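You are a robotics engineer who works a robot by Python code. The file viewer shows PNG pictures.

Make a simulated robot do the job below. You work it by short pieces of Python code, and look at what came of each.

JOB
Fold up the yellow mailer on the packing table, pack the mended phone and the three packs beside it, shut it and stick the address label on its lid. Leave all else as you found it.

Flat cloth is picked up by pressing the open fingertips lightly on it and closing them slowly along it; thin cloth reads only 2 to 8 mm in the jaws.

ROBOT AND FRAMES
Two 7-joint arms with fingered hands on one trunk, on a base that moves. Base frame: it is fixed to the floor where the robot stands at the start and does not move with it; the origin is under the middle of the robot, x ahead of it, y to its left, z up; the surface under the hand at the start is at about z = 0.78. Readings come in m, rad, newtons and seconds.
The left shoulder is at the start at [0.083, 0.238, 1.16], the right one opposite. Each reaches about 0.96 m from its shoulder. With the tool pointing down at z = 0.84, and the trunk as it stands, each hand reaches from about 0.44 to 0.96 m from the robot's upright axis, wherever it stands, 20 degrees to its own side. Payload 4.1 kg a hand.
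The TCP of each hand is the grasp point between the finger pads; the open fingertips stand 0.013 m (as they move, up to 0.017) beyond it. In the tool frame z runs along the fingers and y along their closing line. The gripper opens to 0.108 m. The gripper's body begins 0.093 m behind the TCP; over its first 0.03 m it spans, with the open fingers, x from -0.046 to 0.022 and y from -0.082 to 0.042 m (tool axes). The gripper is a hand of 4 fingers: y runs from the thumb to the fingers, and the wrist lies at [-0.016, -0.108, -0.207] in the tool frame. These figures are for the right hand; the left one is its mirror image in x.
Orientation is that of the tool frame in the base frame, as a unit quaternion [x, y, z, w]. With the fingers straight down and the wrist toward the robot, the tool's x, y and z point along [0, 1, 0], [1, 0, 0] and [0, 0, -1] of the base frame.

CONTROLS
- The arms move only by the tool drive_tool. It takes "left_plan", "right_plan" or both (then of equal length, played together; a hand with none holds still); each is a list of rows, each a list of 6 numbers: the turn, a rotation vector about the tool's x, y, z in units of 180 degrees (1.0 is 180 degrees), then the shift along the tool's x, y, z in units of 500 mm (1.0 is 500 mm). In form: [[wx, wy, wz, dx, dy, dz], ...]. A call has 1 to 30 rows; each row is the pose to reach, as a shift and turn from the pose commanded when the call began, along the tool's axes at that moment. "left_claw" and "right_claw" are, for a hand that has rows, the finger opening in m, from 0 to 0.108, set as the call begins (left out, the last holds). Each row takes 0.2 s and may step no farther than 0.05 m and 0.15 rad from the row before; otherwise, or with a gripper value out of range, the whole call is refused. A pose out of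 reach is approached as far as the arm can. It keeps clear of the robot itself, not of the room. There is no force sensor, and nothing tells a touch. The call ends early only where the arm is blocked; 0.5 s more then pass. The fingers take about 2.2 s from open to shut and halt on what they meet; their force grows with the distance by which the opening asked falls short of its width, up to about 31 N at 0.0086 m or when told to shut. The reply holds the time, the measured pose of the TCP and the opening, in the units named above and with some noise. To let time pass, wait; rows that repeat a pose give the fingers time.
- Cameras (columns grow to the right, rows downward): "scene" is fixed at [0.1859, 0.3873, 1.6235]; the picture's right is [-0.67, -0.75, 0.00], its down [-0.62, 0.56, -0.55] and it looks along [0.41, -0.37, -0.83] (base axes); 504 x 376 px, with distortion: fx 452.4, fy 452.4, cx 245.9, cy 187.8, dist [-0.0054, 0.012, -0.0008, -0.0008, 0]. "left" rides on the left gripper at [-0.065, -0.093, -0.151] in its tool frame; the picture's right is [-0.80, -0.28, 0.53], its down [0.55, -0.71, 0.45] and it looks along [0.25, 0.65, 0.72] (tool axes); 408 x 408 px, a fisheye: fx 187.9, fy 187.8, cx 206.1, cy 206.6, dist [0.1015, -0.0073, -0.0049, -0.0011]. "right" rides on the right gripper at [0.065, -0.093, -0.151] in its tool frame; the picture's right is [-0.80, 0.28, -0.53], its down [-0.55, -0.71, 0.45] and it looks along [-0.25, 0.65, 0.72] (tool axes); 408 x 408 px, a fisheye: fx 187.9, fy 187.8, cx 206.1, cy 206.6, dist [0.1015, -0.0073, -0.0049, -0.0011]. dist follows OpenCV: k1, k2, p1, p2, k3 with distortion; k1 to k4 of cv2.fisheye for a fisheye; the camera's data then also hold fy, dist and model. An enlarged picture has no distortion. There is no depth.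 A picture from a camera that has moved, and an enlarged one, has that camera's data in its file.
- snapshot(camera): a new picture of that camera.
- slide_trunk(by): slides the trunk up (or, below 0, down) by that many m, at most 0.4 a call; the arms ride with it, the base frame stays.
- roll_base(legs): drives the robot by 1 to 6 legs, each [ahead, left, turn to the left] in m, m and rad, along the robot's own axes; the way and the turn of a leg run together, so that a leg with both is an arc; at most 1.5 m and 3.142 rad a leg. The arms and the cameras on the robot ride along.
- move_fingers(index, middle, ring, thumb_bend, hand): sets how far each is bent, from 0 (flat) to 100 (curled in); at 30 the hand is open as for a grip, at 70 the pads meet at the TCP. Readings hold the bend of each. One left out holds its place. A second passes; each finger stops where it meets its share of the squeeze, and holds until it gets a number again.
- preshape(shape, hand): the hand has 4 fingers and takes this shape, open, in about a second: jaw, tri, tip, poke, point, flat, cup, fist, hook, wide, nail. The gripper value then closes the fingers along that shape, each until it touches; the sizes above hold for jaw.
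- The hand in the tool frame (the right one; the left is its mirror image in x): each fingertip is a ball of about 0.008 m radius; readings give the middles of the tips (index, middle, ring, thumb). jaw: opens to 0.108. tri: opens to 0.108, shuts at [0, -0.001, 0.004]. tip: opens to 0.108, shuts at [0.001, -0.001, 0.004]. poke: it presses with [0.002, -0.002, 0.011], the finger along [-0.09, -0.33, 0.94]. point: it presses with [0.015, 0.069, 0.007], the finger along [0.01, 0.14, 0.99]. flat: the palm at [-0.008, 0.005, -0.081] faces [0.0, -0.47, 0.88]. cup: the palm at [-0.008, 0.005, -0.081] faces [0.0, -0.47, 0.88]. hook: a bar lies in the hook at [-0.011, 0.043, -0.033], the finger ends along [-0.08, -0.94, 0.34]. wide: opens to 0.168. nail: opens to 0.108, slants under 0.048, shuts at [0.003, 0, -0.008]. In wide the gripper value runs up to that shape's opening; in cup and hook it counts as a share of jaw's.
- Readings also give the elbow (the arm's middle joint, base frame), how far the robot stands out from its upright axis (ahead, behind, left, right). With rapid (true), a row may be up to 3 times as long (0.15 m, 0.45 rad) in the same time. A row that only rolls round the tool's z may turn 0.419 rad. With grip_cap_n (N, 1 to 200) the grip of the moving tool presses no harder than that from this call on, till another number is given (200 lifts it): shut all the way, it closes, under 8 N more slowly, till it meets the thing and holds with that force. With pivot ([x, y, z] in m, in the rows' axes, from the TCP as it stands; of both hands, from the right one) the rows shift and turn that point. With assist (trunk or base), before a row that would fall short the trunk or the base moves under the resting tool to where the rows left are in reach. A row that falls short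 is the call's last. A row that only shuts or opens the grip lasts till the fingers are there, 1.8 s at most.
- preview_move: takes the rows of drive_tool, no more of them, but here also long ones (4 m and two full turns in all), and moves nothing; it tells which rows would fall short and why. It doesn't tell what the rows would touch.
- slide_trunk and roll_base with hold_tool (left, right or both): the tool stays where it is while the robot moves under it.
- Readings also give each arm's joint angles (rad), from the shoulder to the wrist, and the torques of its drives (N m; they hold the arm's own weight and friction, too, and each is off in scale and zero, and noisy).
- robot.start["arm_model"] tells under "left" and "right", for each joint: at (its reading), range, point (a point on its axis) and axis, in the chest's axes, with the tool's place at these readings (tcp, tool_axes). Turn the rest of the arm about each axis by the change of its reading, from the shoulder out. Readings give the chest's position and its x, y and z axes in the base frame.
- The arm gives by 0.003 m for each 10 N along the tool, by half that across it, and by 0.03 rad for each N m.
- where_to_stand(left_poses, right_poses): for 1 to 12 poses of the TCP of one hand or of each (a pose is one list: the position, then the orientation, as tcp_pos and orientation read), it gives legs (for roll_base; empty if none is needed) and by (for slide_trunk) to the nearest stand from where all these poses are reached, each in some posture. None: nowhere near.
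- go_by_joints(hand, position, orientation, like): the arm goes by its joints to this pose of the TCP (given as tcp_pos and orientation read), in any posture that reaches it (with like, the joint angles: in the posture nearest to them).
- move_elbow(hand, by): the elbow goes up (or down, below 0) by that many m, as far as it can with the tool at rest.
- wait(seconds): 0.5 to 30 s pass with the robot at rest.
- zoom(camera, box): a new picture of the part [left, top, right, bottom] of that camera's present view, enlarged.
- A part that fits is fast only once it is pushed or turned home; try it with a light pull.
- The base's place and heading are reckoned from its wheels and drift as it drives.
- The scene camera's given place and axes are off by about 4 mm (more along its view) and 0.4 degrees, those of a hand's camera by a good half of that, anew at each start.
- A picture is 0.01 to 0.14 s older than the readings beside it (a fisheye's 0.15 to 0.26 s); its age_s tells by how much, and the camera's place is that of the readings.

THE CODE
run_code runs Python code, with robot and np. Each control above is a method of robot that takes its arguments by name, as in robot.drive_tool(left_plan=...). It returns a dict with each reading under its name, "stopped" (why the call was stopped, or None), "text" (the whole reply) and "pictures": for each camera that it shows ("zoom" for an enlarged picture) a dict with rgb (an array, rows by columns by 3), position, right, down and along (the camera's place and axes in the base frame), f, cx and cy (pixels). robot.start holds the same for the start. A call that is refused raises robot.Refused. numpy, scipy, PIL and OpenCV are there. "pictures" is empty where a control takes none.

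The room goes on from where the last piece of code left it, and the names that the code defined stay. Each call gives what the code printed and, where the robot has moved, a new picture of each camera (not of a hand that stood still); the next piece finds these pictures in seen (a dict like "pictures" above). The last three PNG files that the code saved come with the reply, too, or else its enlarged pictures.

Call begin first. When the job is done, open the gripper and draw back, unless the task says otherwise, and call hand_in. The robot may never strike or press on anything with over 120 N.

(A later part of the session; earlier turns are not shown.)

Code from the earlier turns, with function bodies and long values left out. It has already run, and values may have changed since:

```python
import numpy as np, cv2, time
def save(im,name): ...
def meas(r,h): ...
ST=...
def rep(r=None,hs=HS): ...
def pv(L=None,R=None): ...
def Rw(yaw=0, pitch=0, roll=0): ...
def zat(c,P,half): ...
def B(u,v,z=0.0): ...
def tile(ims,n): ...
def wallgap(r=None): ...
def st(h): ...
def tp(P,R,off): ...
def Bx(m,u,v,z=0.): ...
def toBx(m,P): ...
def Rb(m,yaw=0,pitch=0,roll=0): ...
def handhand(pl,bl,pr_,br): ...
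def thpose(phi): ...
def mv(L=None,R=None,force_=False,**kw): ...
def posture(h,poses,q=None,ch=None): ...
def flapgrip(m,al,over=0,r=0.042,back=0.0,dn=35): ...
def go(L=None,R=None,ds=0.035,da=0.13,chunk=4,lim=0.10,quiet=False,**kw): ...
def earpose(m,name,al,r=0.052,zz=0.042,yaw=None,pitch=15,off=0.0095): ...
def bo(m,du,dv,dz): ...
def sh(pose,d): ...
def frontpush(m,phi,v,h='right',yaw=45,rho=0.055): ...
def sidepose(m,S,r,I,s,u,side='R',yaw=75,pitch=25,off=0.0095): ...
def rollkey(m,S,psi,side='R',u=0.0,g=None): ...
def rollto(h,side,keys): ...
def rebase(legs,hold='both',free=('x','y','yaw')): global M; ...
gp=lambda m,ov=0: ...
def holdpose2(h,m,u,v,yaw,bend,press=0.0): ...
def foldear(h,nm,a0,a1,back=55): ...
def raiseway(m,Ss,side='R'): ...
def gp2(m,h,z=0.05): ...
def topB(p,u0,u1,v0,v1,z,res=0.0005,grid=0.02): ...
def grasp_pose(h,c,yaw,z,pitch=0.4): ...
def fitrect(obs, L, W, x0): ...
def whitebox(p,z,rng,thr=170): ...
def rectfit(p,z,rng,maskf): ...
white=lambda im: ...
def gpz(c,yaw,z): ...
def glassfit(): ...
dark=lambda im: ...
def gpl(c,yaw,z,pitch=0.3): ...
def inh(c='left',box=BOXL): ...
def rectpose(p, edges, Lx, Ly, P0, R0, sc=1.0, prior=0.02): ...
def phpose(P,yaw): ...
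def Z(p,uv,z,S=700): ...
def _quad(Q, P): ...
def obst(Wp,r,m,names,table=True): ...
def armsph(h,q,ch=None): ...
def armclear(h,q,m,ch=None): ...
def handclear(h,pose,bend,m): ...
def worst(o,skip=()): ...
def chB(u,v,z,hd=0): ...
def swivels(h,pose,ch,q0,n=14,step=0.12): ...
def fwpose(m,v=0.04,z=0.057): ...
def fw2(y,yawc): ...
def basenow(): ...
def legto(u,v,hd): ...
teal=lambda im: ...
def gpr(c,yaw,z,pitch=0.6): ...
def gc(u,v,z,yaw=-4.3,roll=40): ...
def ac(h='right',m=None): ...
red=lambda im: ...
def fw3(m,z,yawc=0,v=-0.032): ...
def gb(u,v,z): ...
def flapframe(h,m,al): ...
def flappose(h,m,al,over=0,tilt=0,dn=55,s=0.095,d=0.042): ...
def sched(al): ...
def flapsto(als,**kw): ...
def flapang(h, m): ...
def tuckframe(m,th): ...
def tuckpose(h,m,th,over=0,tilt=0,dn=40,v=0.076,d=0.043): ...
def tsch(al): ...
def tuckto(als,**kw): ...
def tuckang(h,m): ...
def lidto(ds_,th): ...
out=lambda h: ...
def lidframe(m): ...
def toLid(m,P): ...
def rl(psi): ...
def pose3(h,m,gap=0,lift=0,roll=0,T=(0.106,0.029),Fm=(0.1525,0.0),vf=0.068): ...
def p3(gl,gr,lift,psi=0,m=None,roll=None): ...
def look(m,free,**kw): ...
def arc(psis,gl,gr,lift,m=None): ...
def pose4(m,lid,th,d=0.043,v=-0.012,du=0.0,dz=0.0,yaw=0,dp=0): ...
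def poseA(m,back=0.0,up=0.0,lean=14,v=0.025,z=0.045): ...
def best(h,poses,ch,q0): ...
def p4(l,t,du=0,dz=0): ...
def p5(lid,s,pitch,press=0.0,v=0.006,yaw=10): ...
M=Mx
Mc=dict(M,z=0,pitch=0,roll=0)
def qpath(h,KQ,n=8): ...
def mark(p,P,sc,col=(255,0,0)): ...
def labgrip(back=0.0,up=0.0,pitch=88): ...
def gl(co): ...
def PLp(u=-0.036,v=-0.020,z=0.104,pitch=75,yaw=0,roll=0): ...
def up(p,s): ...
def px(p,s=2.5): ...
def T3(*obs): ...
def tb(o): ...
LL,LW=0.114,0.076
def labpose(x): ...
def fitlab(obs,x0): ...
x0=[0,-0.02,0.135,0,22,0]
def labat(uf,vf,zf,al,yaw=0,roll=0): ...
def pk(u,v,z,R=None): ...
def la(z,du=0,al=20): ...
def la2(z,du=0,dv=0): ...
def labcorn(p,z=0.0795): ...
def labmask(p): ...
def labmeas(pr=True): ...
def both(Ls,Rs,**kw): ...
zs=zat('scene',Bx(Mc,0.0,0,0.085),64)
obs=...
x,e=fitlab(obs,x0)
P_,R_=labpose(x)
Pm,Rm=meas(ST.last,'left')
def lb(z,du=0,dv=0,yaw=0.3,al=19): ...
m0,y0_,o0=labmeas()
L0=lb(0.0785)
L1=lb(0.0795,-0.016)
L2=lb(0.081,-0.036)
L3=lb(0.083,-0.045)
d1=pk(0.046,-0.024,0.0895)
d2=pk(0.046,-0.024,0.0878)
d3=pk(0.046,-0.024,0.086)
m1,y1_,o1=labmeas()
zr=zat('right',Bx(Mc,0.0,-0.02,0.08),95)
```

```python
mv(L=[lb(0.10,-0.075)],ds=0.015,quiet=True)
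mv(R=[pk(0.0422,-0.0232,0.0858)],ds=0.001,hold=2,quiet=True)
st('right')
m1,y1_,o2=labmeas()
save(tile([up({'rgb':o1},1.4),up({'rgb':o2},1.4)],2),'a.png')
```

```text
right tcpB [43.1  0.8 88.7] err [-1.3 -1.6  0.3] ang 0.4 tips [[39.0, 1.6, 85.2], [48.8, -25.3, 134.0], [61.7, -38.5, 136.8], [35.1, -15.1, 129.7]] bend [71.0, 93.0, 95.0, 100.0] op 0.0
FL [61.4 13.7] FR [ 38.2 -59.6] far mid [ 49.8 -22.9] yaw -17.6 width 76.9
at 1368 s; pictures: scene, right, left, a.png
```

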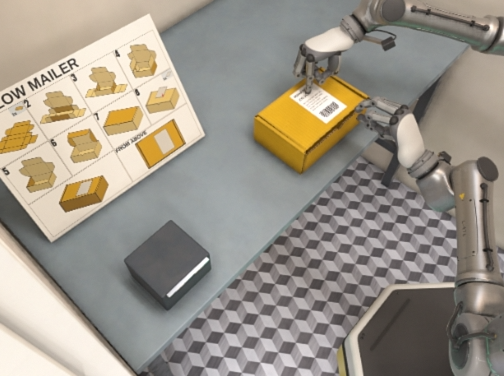

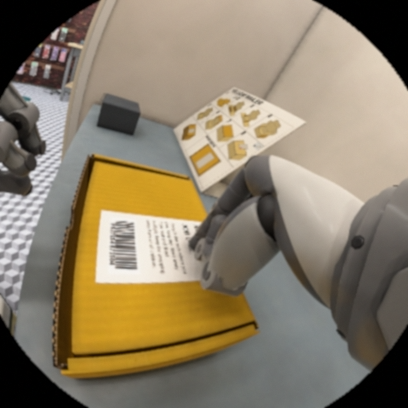

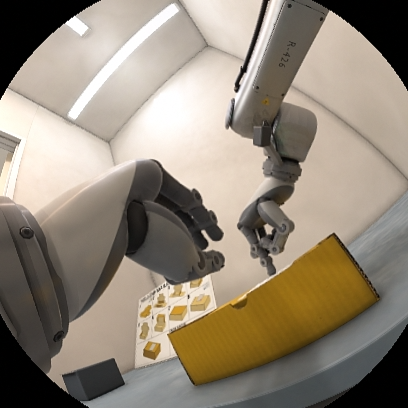

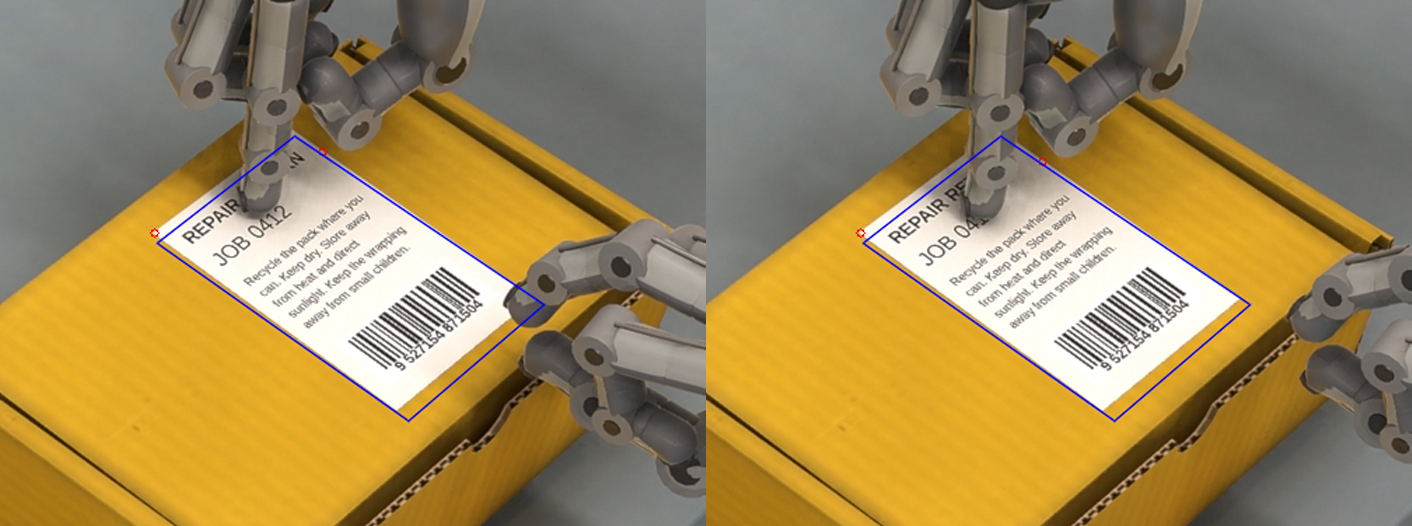

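```python
mv(R=[pk(0.042,-0.023,0.098)],ds=0.006,quiet=True)
go(L=[tp(B(-0.13,0.06,0.17),Rw(0,76),[0,0,0.0035]),tp(B(-0.11,0.22,0.18),Rw(0,76),[0,0,0.0035])],ds=0.025,quiet=True)
def lidz(u): return 0.0772+0.034*u
def press(u,v,d=0.0035,hold=4):
    z=lidz(u)+0.0083
    mv(R=[pk(u,v,z+0.009)],ds=0.015,quiet=True)
    mv(R=[pk(u,v,z+0.002),pk(u,v,z-d)],ds=0.003,hold=hold,quiet=True)
    t=np.array(ST.last['right_fingertips'])[0]; P=meas(ST.last,'right')[0]
    print('press',u,v,'tip',(np.ravel(toBx(Mc,t))*1000).round(1),'cmd z %.1f'%((z-d)*1000),'tcp err z %.1f'%((P-ST.cmd['right'][0])[2]*1000),ST.last['right_bend'][0])
    ph=zat('scene',Bx(Mc,0.0,0,0.07),64)
    mv(R=[pk(u,v,z+0.009)],ds=0.006,quiet=True)
    return ph
ph=[press(0.045,-0.022,0.005),press(0.005,-0.022,0.005)]
print(wallgap())
save(tile([up(p,1.4) for p in ph],2),'a.png')
```

```text
press 0.045 -0.022 tip [-605.7  257.5 -777.1] cmd z 82.0 tcp err z 3.6 71.0
press 0.005 -0.022 tip [-606.3  257.8 -777.1] cmd z 80.7 tcp err z 4.9 71.0
{'left': 0.143, 'right': 0.212}
at 1381 s; pictures: scene, right, left, a.png
```

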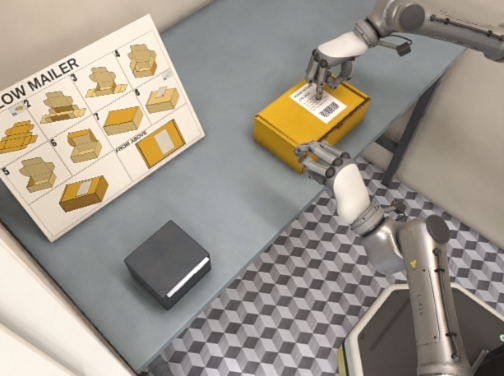

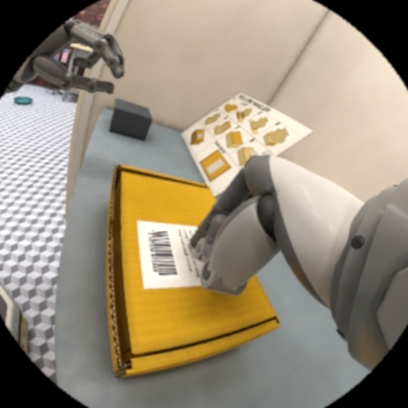

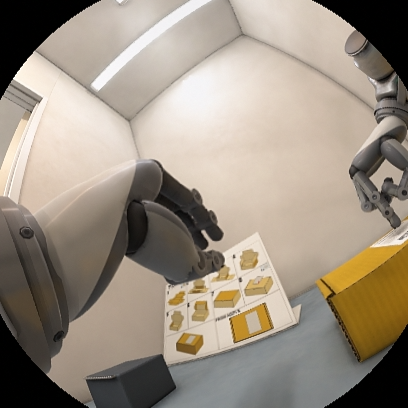

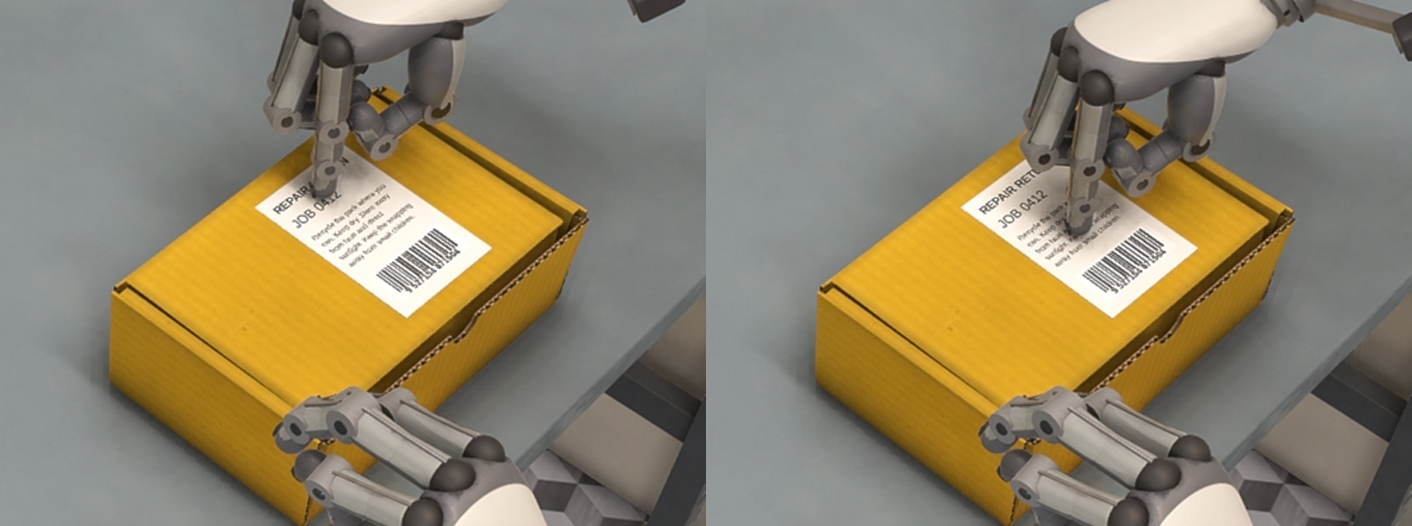

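```python
def press(u,v,d=0.004,hold=3):
    z=lidz(u)+0.0083
    mv(R=[pk(u,v,z+0.009)],ds=0.015,quiet=True)
    mv(R=[pk(u,v,z+0.002),pk(u,v,z-d)],ds=0.003,hold=hold,quiet=True)
    P=meas(ST.last,'right')[0]
    print('press',u,v,'tcp err z %.1f'%((P-ST.cmd['right'][0])[2]*1000), wallgap())
    mv(R=[pk(u,v,z+0.009)],ds=0.006,quiet=True)
for u,v in [(0.05,0.005),(0.05,-0.05),(0.02,-0.05),(0.02,0.005),(-0.01,0.005),(-0.01,-0.05),(-0.04,-0.05),(-0.035,-0.022),(-0.04,0.005)]:
    press(u,v)
mv(R=[pk(-0.02,-0.03,0.13),pk(0.03,-0.09,0.15)],ds=0.02,quiet=True)
m1,y1_,o2=labmeas()
zs=zat('scene',Bx(Mc,0.0,0,0.06),64)
save(up({'rgb':o2},2),'a.png'); save(up(zs,2.5),'b.png')
rep()
```

```text
press 0.05 0.005 tcp err z 3.1 {'left': 0.143, 'right': 0.245}
press 0.05 -0.05 tcp err z 3.4 {'left': 0.143, 'right': 0.214}
press 0.02 -0.05 tcp err z 3.9 {'left': 0.143, 'right': 0.199}
press 0.02 0.005 tcp err z 3.0 {'left': 0.143, 'right': 0.234}
press -0.01 0.005 tcp err z 3.2 {'left': 0.143, 'right': 0.222}
press -0.01 -0.05 tcp err z 2.7 {'left': 0.145, 'right': 0.19}
press -0.04 -0.05 tcp err z 3.6 {'left': 0.145, 'right': 0.182}
press -0.035 -0.022 tcp err z 3.9 {'left': 0.145, 'right': 0.201}
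press -0.04 0.005 tcp err z 3.7 {'left': 0.141, 'right': 0.22}
FL [61.4 13.7] FR [ 60.2 -61.1] far mid [ 60.8 -23.7] yaw -0.9 width 74.9
left p [ 0.4922 -0.0444  0.9564] err_mm [ 1.4 -0.  -4.4] ang 0.2 open 0.0085 q [-0.15  0.5  -0.79  2.11  1.34  0.88 -1.32] elb [-0.    0.16  0.97]
right p [ 0.6554 -0.3152  0.9344] err_mm [-2.7 -0.2  1.8] ang 0.4 open 0.0 q [ 0.49  0.58 -0.42  1.72  1.3  -1.06 -0.44] elb [ 0.32 -0.64  1.04]
at 1416 s; pictures: scene, right, a.png, b.png
```

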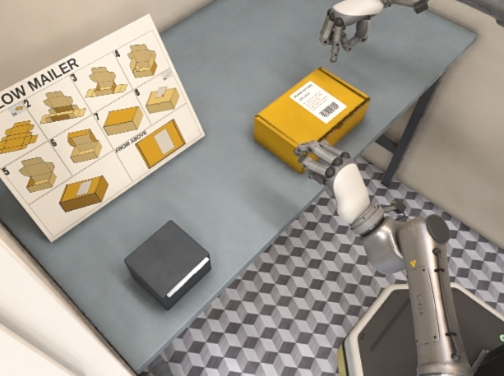

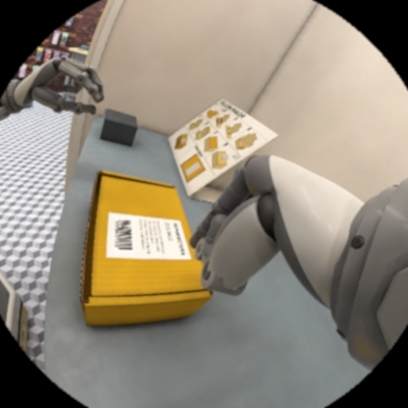

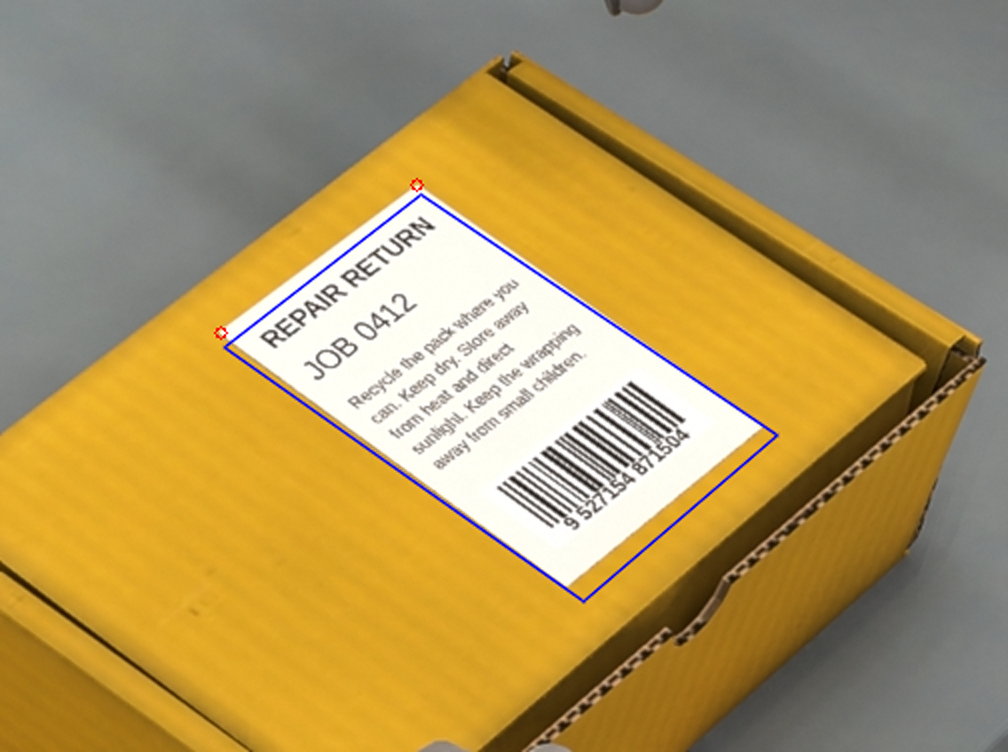

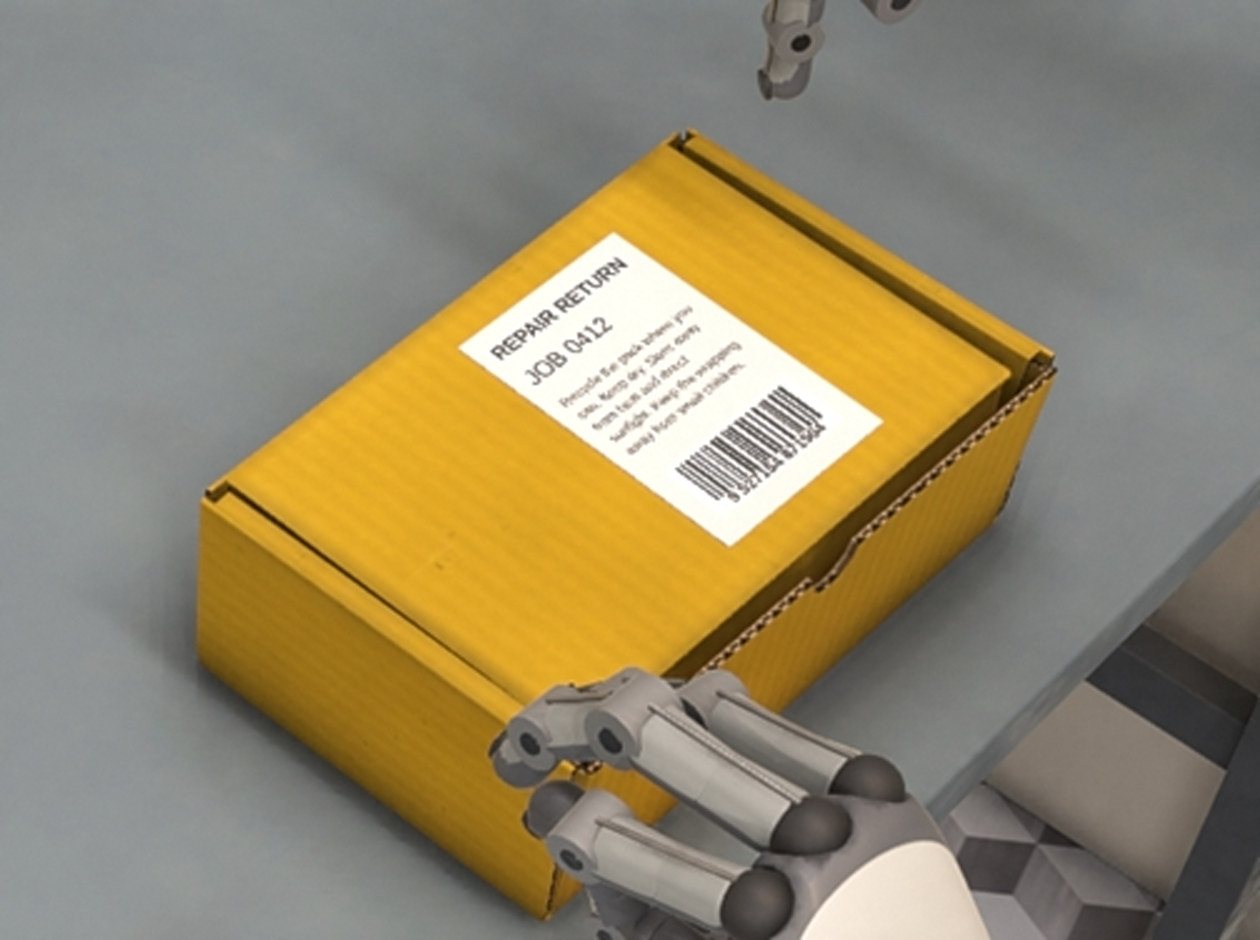

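```python
z=lidz(0.02)+0.0083
mv(R=[pk(0.025,-0.04,0.12),pk(0.02,-0.022,z+0.008)],ds=0.015,quiet=True)
mv(R=[pk(0.02,-0.022,z+0.002),pk(0.02,-0.022,z-0.0015)],ds=0.002,hold=2,quiet=True); st('right')
mv(R=[pk(0.012,-0.022,z-0.0018)],ds=0.001,hold=2,quiet=True); st('right')
mv(R=[pk(0.012,-0.022,z+0.01),pk(0.02,-0.06,0.14),pk(0.02,-0.13,0.15)],ds=0.015,quiet=True)
m1,y1_,o2=labmeas()
zr=zat('right',Bx(Mc,0.0,-0.07,0.055),80)
zl=zat('left',Bx(Mc,-0.02,0.09,0.045),60)
save(up({'rgb':o2},2),'a.png'); save(up(zr,2.5),'b.png'); save(up(zl,2.5),'c.png')
```

```text
right tcpB [19.7  3.6 89.2] err [-2.6 -0.7  1.9] ang 0.5 tips [[17.2, 5.5, 85.8], [25.2, -22.5, 134.6], [38.2, -35.7, 137.3], [11.6, -12.3, 130.2]] bend [71.0, 93.0, 95.0, 100.0] op 0.0
right tcpB [12.7  4.6 87.8] err [-1.5  0.   0.8] ang 0.5 tips [[11.4, 7.1, 85.4], [18.3, -21.6, 133.1], [31.2, -34.7, 135.9], [4.6, -11.3, 128.8]] bend [71.0, 93.0, 95.0, 100.0] op 0.0
FL [61.4 13.7] FR [ 60.2 -61.1] far mid [ 60.8 -23.7] yaw -0.9 width 74.9
at 1425 s; pictures: scene, right, a.png, b.png, c.png
```

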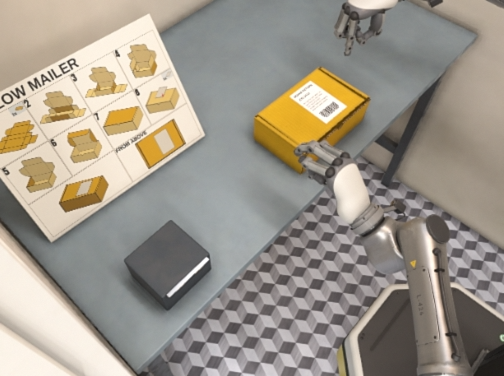

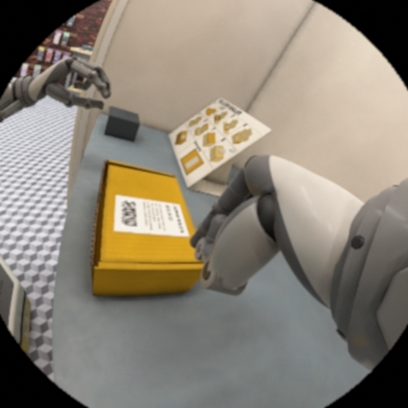

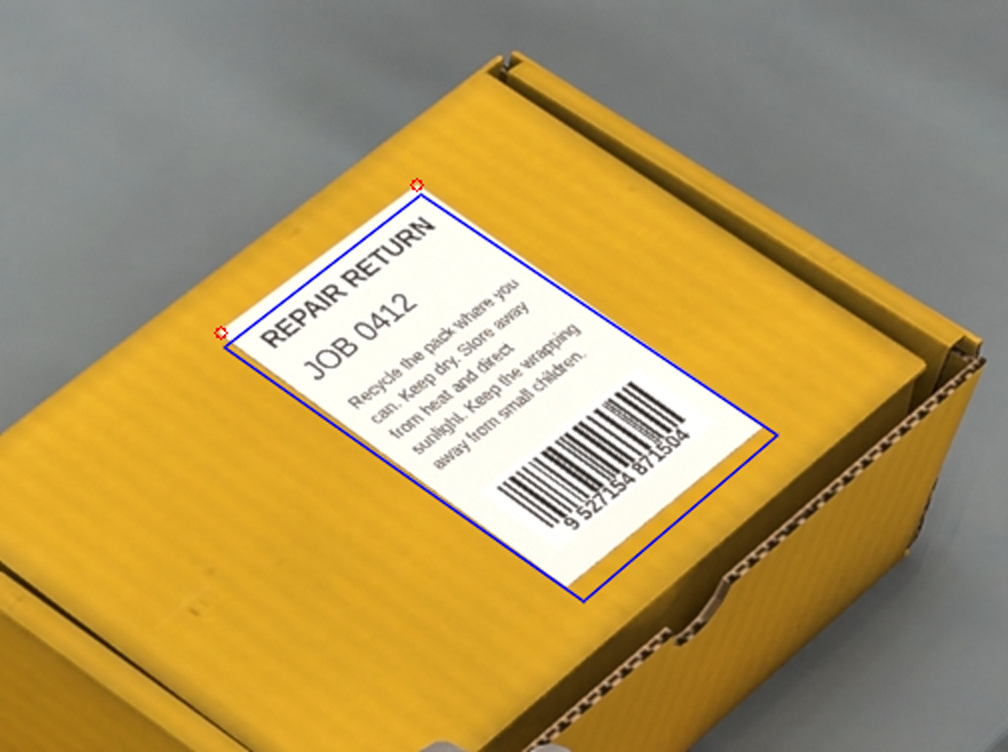

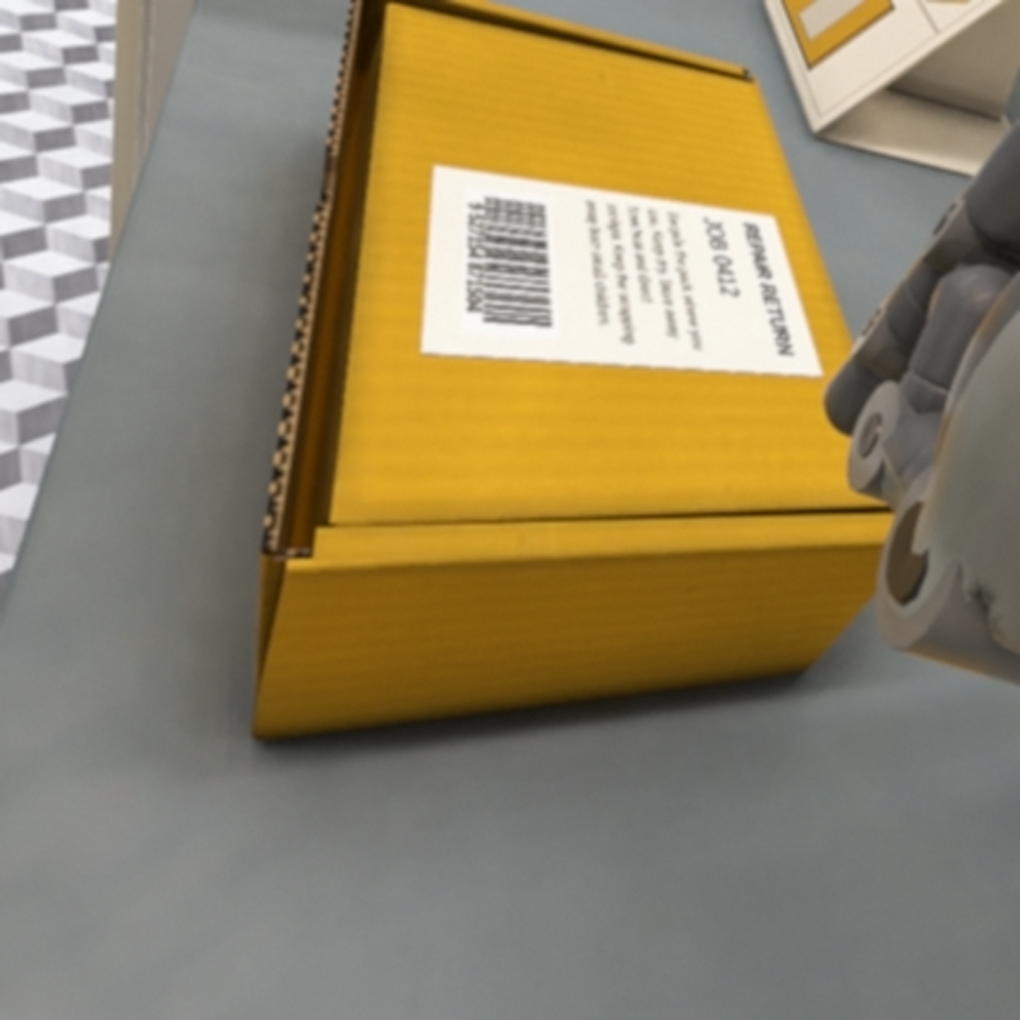

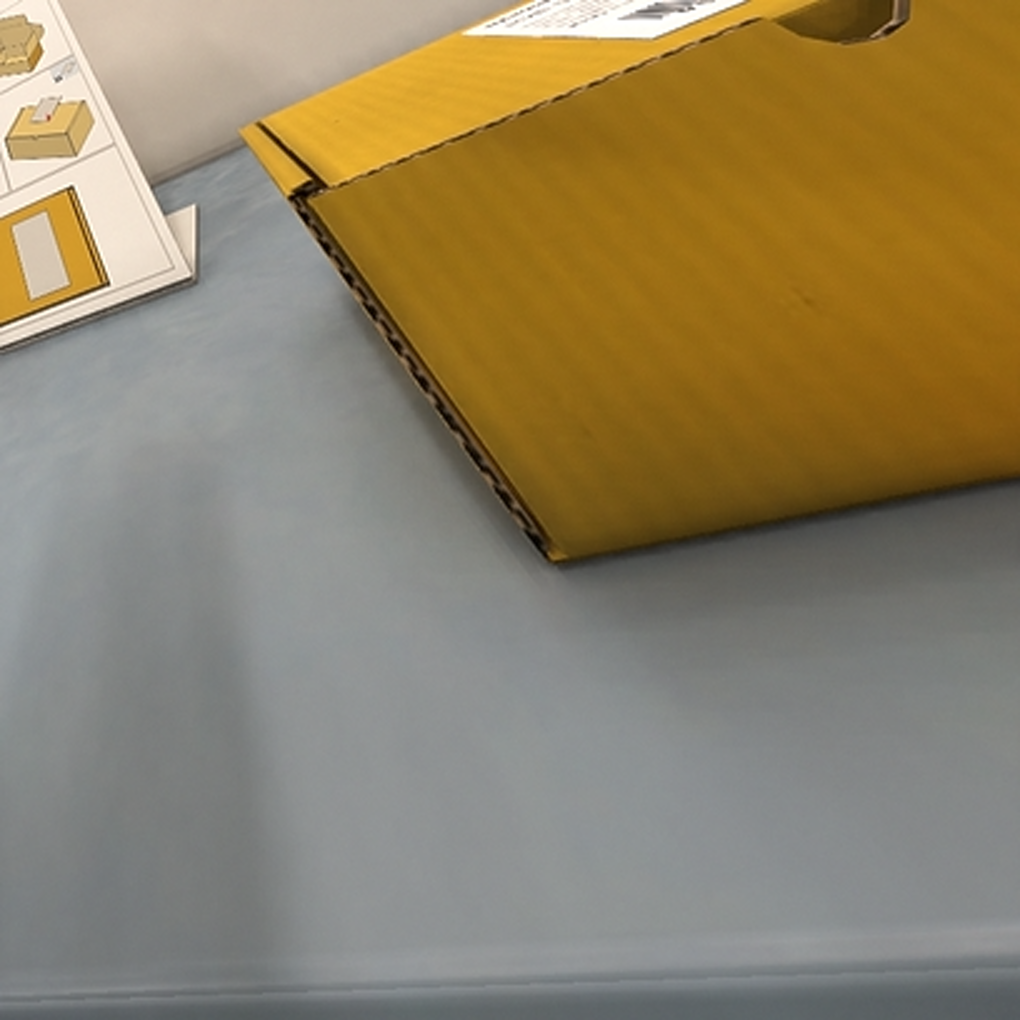

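```python
FT_=np.array([0,0.006,0.004])
def lf(u,v=0.035,z=0.063): return tp(Bx(Mc,u,v,z),Rb(Mc,-8,72),FT_)
RP2=Rb(Mc,45,10,5)
def rk(u,v=0.03,z=0.064): return pk(u,v,z,RP2)
Lp=[lf(-0.115,0.12,0.13),lf(-0.11,0.035,0.09),lf(-0.10),lf(-0.082)]
Rp=[rk(0.06,-0.05,0.15),rk(0.10,0.03,0.12),rk(0.10),rk(0.082)]
print(posture('left',Lp)); print(posture('right',Rp))
Mm=dict(M,lid=97)
for p in Lp: print(handclear('left',p,[70,71,100,71],Mm))
for p in Rp: print(handclear('right',p,[71,93,95,100],Mm))
print(handhand(Lp[-1],[70,71,100,71],Rp[-1],[71,93,95,100]))
print(pv(L=Lp)['text'][:200]); print(pv(R=Rp)['text'][:200])
```

```text
{'err': 0.0001, 'mg': 0.54, 'j': 4, 'q4max': 1.97, 'q4min': 1.58, 'wr': 0.28, 'gap': 0.15, 'qend': [0.06, 0.23, -1.01, 1.58, 1.2, 0.96, -1.1]}
{'err': 0.0001, 'mg': 0.67, 'j': 2, 'q4max': 1.71, 'q4min': 1.3, 'wr': 0.63, 'gap': 0.21, 'qend': [0.62, 0.28, -0.67, 1.38, 0.69, -0.86, -0.01]}
{'board': (303, 'mT'), 'strut': (392, 'mT'), 'back': (652, 'mT'), 'rwall': (701, 'cam'), 'lwall': (418, 'fore'), 'disp': (261, 'rM'), 'table': (108, 'tM'), 'box': (51, 'tT')}
{'board': (310, 'mT'), 'strut': (418, 'mT'), 'back': (650, 'mT'), 'rwall': (616, 'cam'), 'lwall': (503, 'fore'), 'disp': (332, 'palm'), 'table': (69, 'tM'), 'box': (27, 'mT')}
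{'board': (295, 'mT'), 'strut': (406, 'mT'), 'back': (640, 'mT'), 'rwall': (615, 'cam'), 'lwall': (503, 'fore'), 'disp': (328, 'palm'), 'table': (40, 'tM'), 'box': (15, 'mT')}
{'board': (279, 'mT'), 'strut': (391, 'mT'), 'back': (622, 'mT'), 'rwall': (615, 'cam'), 'lwall': (504, 'fore'), 'disp': (323, 'fore'), 'table': (36, 'tB'), 'box': (-2, 'mT')}
{'board': (261, 'tT'), 'strut': (348, 'tT'), 'back': (436, 'rP'), 'rwall': (400, 'fore'), 'lwall': (673, 'tT'), 'disp': (459, 'tT'), 'table': (145, 'iT'), 'box': (67, 'iT')}
{'board': (168, 'tT'), 'strut': (256, 'tT'), 'back': (394, 'rP'), 'rwall': (479, 'fore'), 'lwall': (594, 'tT'), 'disp': (384, 'tT'), 'table': (115, 'iT'), 'box': (41, 'iT')}
{'board': (150, 'tT'), 'strut': (250, 'tT'), 'back': (394, 'rP'), 'rwall': (479, 'fore'), 'lwall': (594, 'tT'), 'disp': (374, 'tT'), 'table': (59, 'iT'), 'box': (12, 'iT')}
{'board': (160, 'tT'), 'strut': (260, 'tT'), 'back': (412, 'rP'), 'rwall': (479, 'fore'), 'lwall': (594, 'tT'), 'disp': (370, 'tT'), 'table': (59, 'iT'), 'box': (-6, 'iT')}
('iP', 'cam', 112)
every row is in reach
left fingertips at the last pose, as now bent (base frame): [[0.537, -0.205, 0.848], [0.539, -0.186, 0.848], [0.474, -0.162, 0.849], [0.529, -0.194, 0.825]]
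every row is in reach
left fingertips at the last pose, as now bent (base frame): [[0.537, -0.205, 0.848], [0.539, -0.186, 0.848], [0.474, -0.162, 0.849], [0.529, -0.194, 0.825]]
every row is in reach
right fingertips at the last pose, as now bent (base frame): [[0.7, -0.19, 0.845], [0.703, -0.211, 0.896], [0.713, -0.227, 0.902], [0.692, -0.199, 0.891]]
every row is in reach
right fingertips at the last pose, as now bent (base frame): [[0.7, -0.19, 0.845], [0.703, -0.211, 0.896], [0.713, -0.227, 0.902], [0.692, -0.199, 0.891]]
at 1425 s; pictures: scene
```

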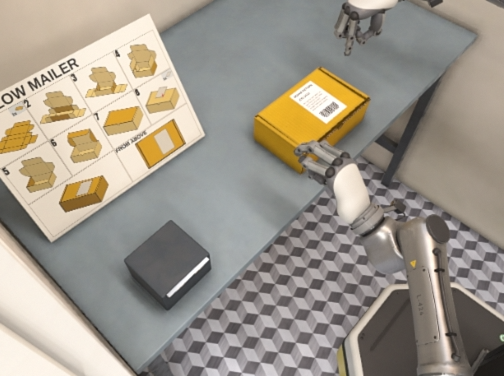

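```python
mv(lc=0.0,hold=2,quiet=True)
go(L=Lp[:3],ds=0.02,quiet=True)
go(R=Rp[:3],ds=0.02,quiet=True)
mv(L=[lf(-0.089)],R=[rk(0.091)],ds=0.003,hold=2,quiet=True)
st('left'); st('right'); print(wallgap())
za=zat('scene',Bx(Mc,0.0,0,0.06),64)
zr=zat('right',Bx(Mc,-0.02,0.0,0.07),110)
save(up(za,2.5),'a.png'); save(up(zr,2),'b.png')
```

```text
left tcpB [-92.3  68.5  57.7] err [ 0.2 -0.1 -0.8] ang 0.3 tips [[-87.3, 58.8, 62.0], [-87.5, 78.7, 57.1], [-155.7, 106.7, 75.0], [-92.7, 65.8, 53.7]] bend [70.0, 72.0, 100.0, 71.0] op 0.0002
right tcpB [92.4 52.5 66.6] err [-1.6 -1.6 -0.5] ang 0.3 tips [[91.7, 54.8, 63.8], [92.6, 33.0, 115.5], [101.6, 17.3, 120.3], [82.1, 45.9, 109.6]] bend [71.0, 93.0, 95.0, 100.0] op 0.0
{'left': 0.237, 'right': 0.296}
at 1437 s; pictures: scene, right, left, a.png, b.png
```

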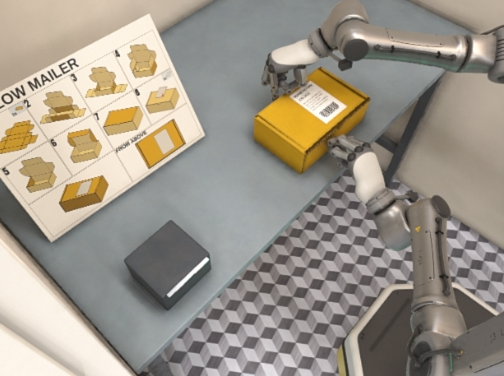

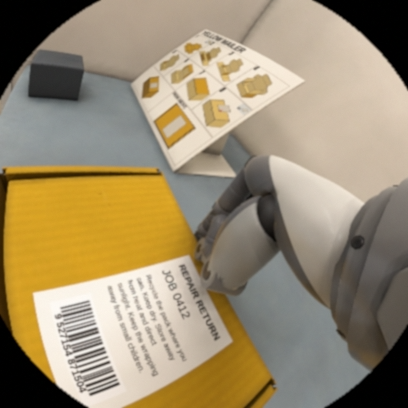

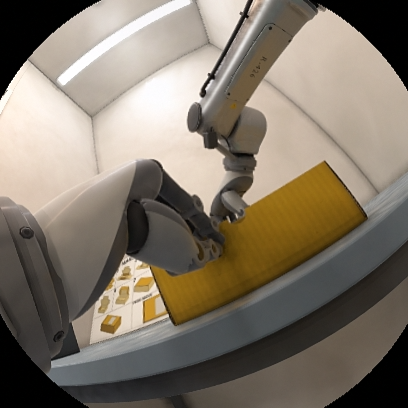

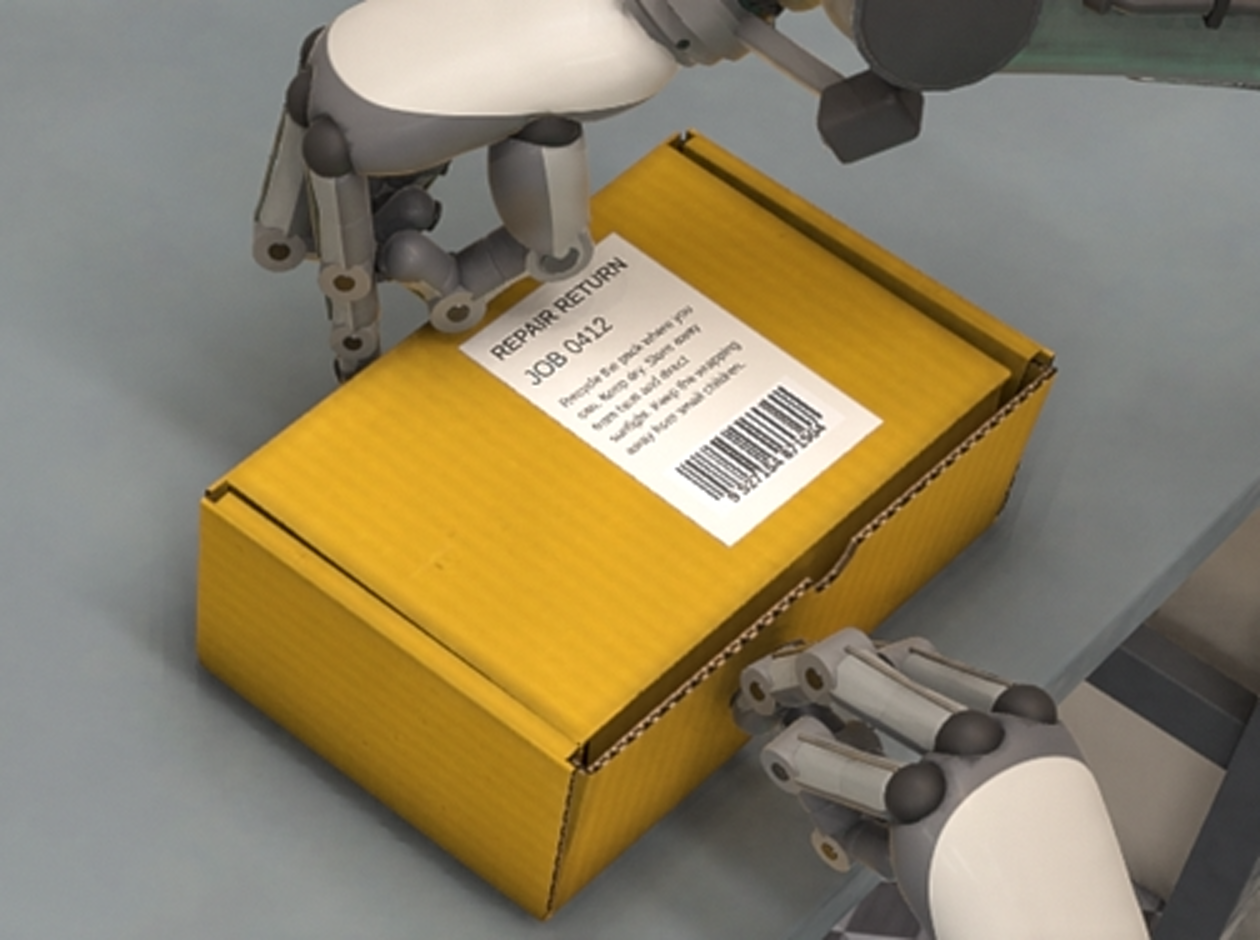

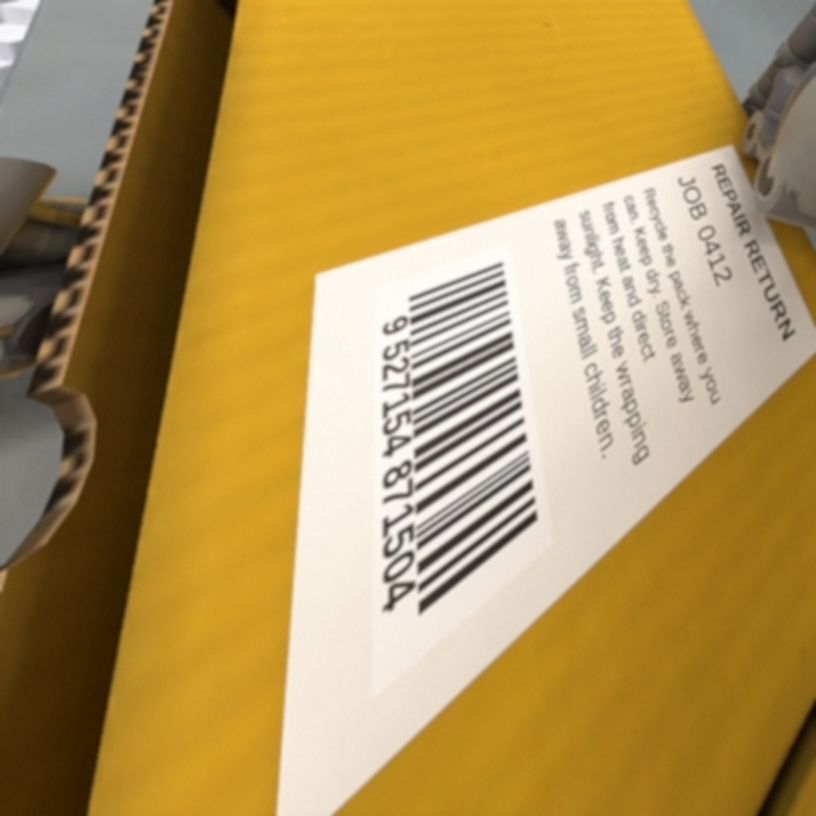

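```python
mv(L=[lf(-0.0825,z=0.065)],R=[rk(0.083)],ds=0.0015,hold=2,quiet=True)
st('left'); st('right')
zb=zat('scene',Bx(Mc,0.0,0,0.06),64)
mv(L=[lf(-0.079,z=0.065)],R=[rk(0.0795)],ds=0.0015,hold=2,quiet=True)
st('left'); st('right')
zc=zat('scene',Bx(Mc,0.0,0,0.06),64)
save(up(zb,2.5),'a.png'); save(up(zc,2.5),'b.png')
```

```text
left tcpB [-89.   68.7  60.1] err [-2.9  0.3 -0.4] ang 0.3 tips [[-85.9, 59.3, 62.9], [-84.1, 78.9, 59.5], [-152.3, 106.9, 77.6], [-88.2, 66.6, 55.4]] bend [70.0, 72.0, 100.0, 70.0] op 0.0002
right tcpB [86.6 54.9 67.5] err [0.6 0.5 0.4] ang 0.2 tips [[85.6, 56.5, 64.6], [86.8, 35.3, 116.4], [95.7, 19.6, 121.1], [76.4, 48.2, 110.5]] bend [71.0, 93.0, 95.0, 100.0] op 0.0
left tcpB [-85.7  67.5  60.6] err [-3.1 -0.9  0.1] ang 0.3 tips [[-82.6, 58.0, 63.4], [-80.8, 77.6, 60.0], [-149.0, 105.7, 77.9], [-84.9, 65.3, 55.9]] bend [71.0, 72.0, 100.0, 70.0] op 0.0002
right tcpB [82.5 53.5 68.6] err [-0.1 -1.   1.5] ang 0.3 tips [[83.5, 57.6, 64.9], [82.6, 34.1, 117.6], [91.5, 18.4, 122.4], [72.1, 47.0, 111.6]] bend [69.0, 93.0, 95.0, 100.0] op 0.0
at 1440 s; pictures: scene, right, left, a.png, b.png
```

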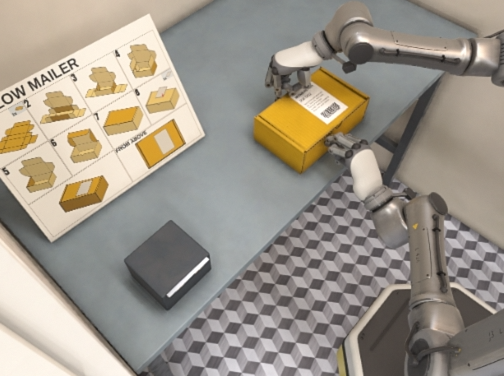

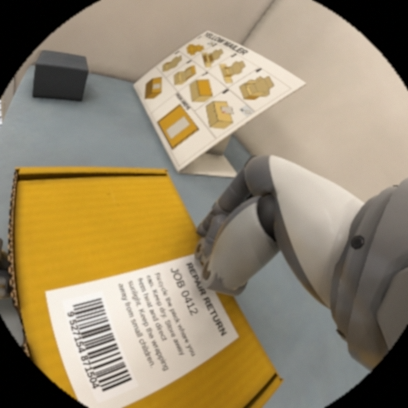

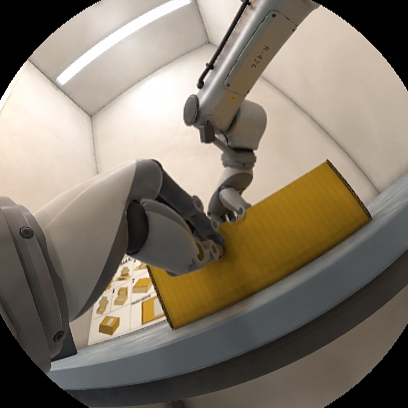

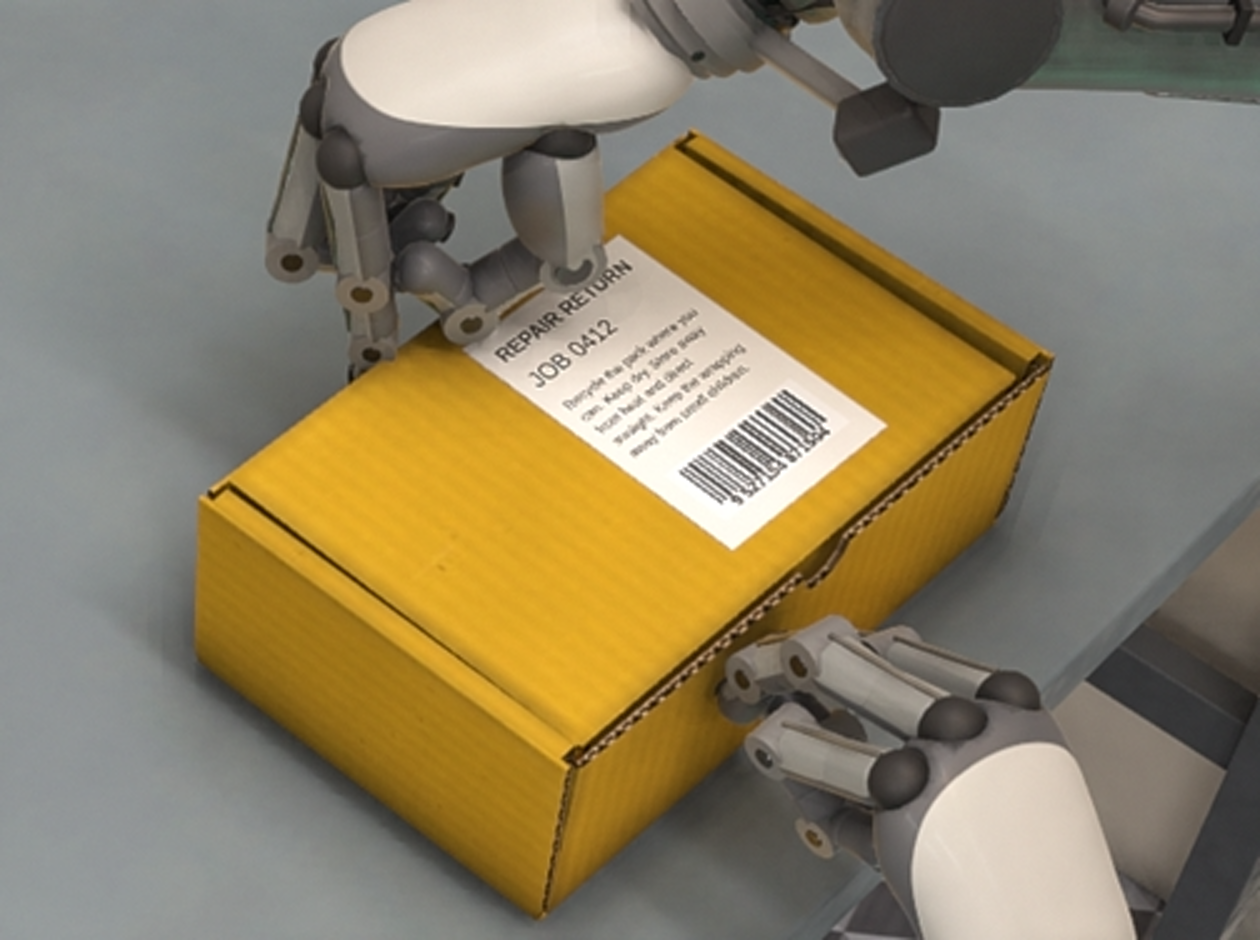

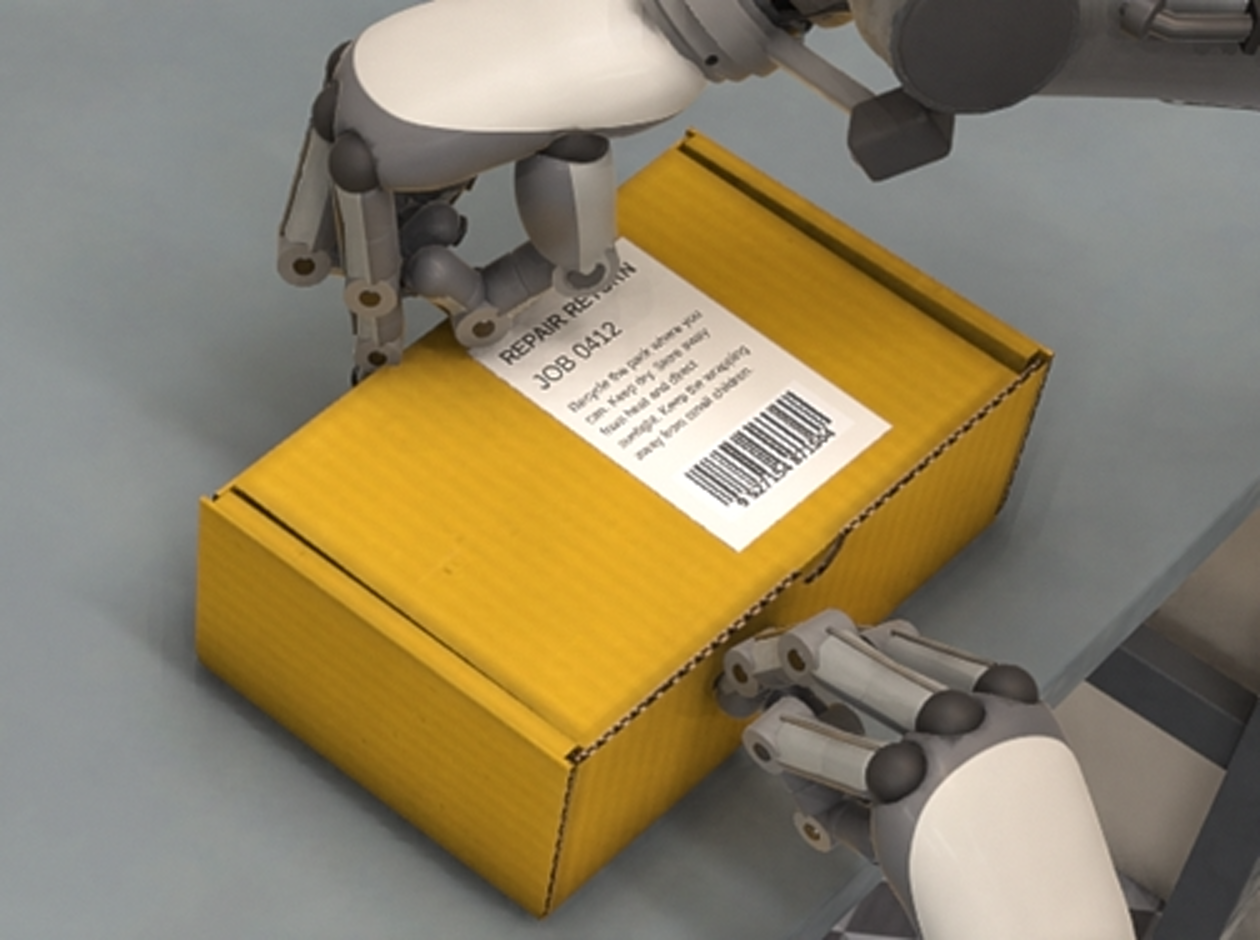

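```python
robot.wait(seconds=3)
mv(L=[lf(-0.094,z=0.065)],R=[rk(0.096)],ds=0.002,hold=2,quiet=True)
mv(L=[lf(-0.108,z=0.075)],R=[rk(0.10,z=0.11)],ds=0.012,hold=1,quiet=True)
robot.wait(seconds=3)
zd=zat('scene',Bx(Mc,0.0,0,0.06),64)
save(up(zd,2.5),'a.png')
```

```text
at 1451 s; pictures: scene, right, left, a.png
```

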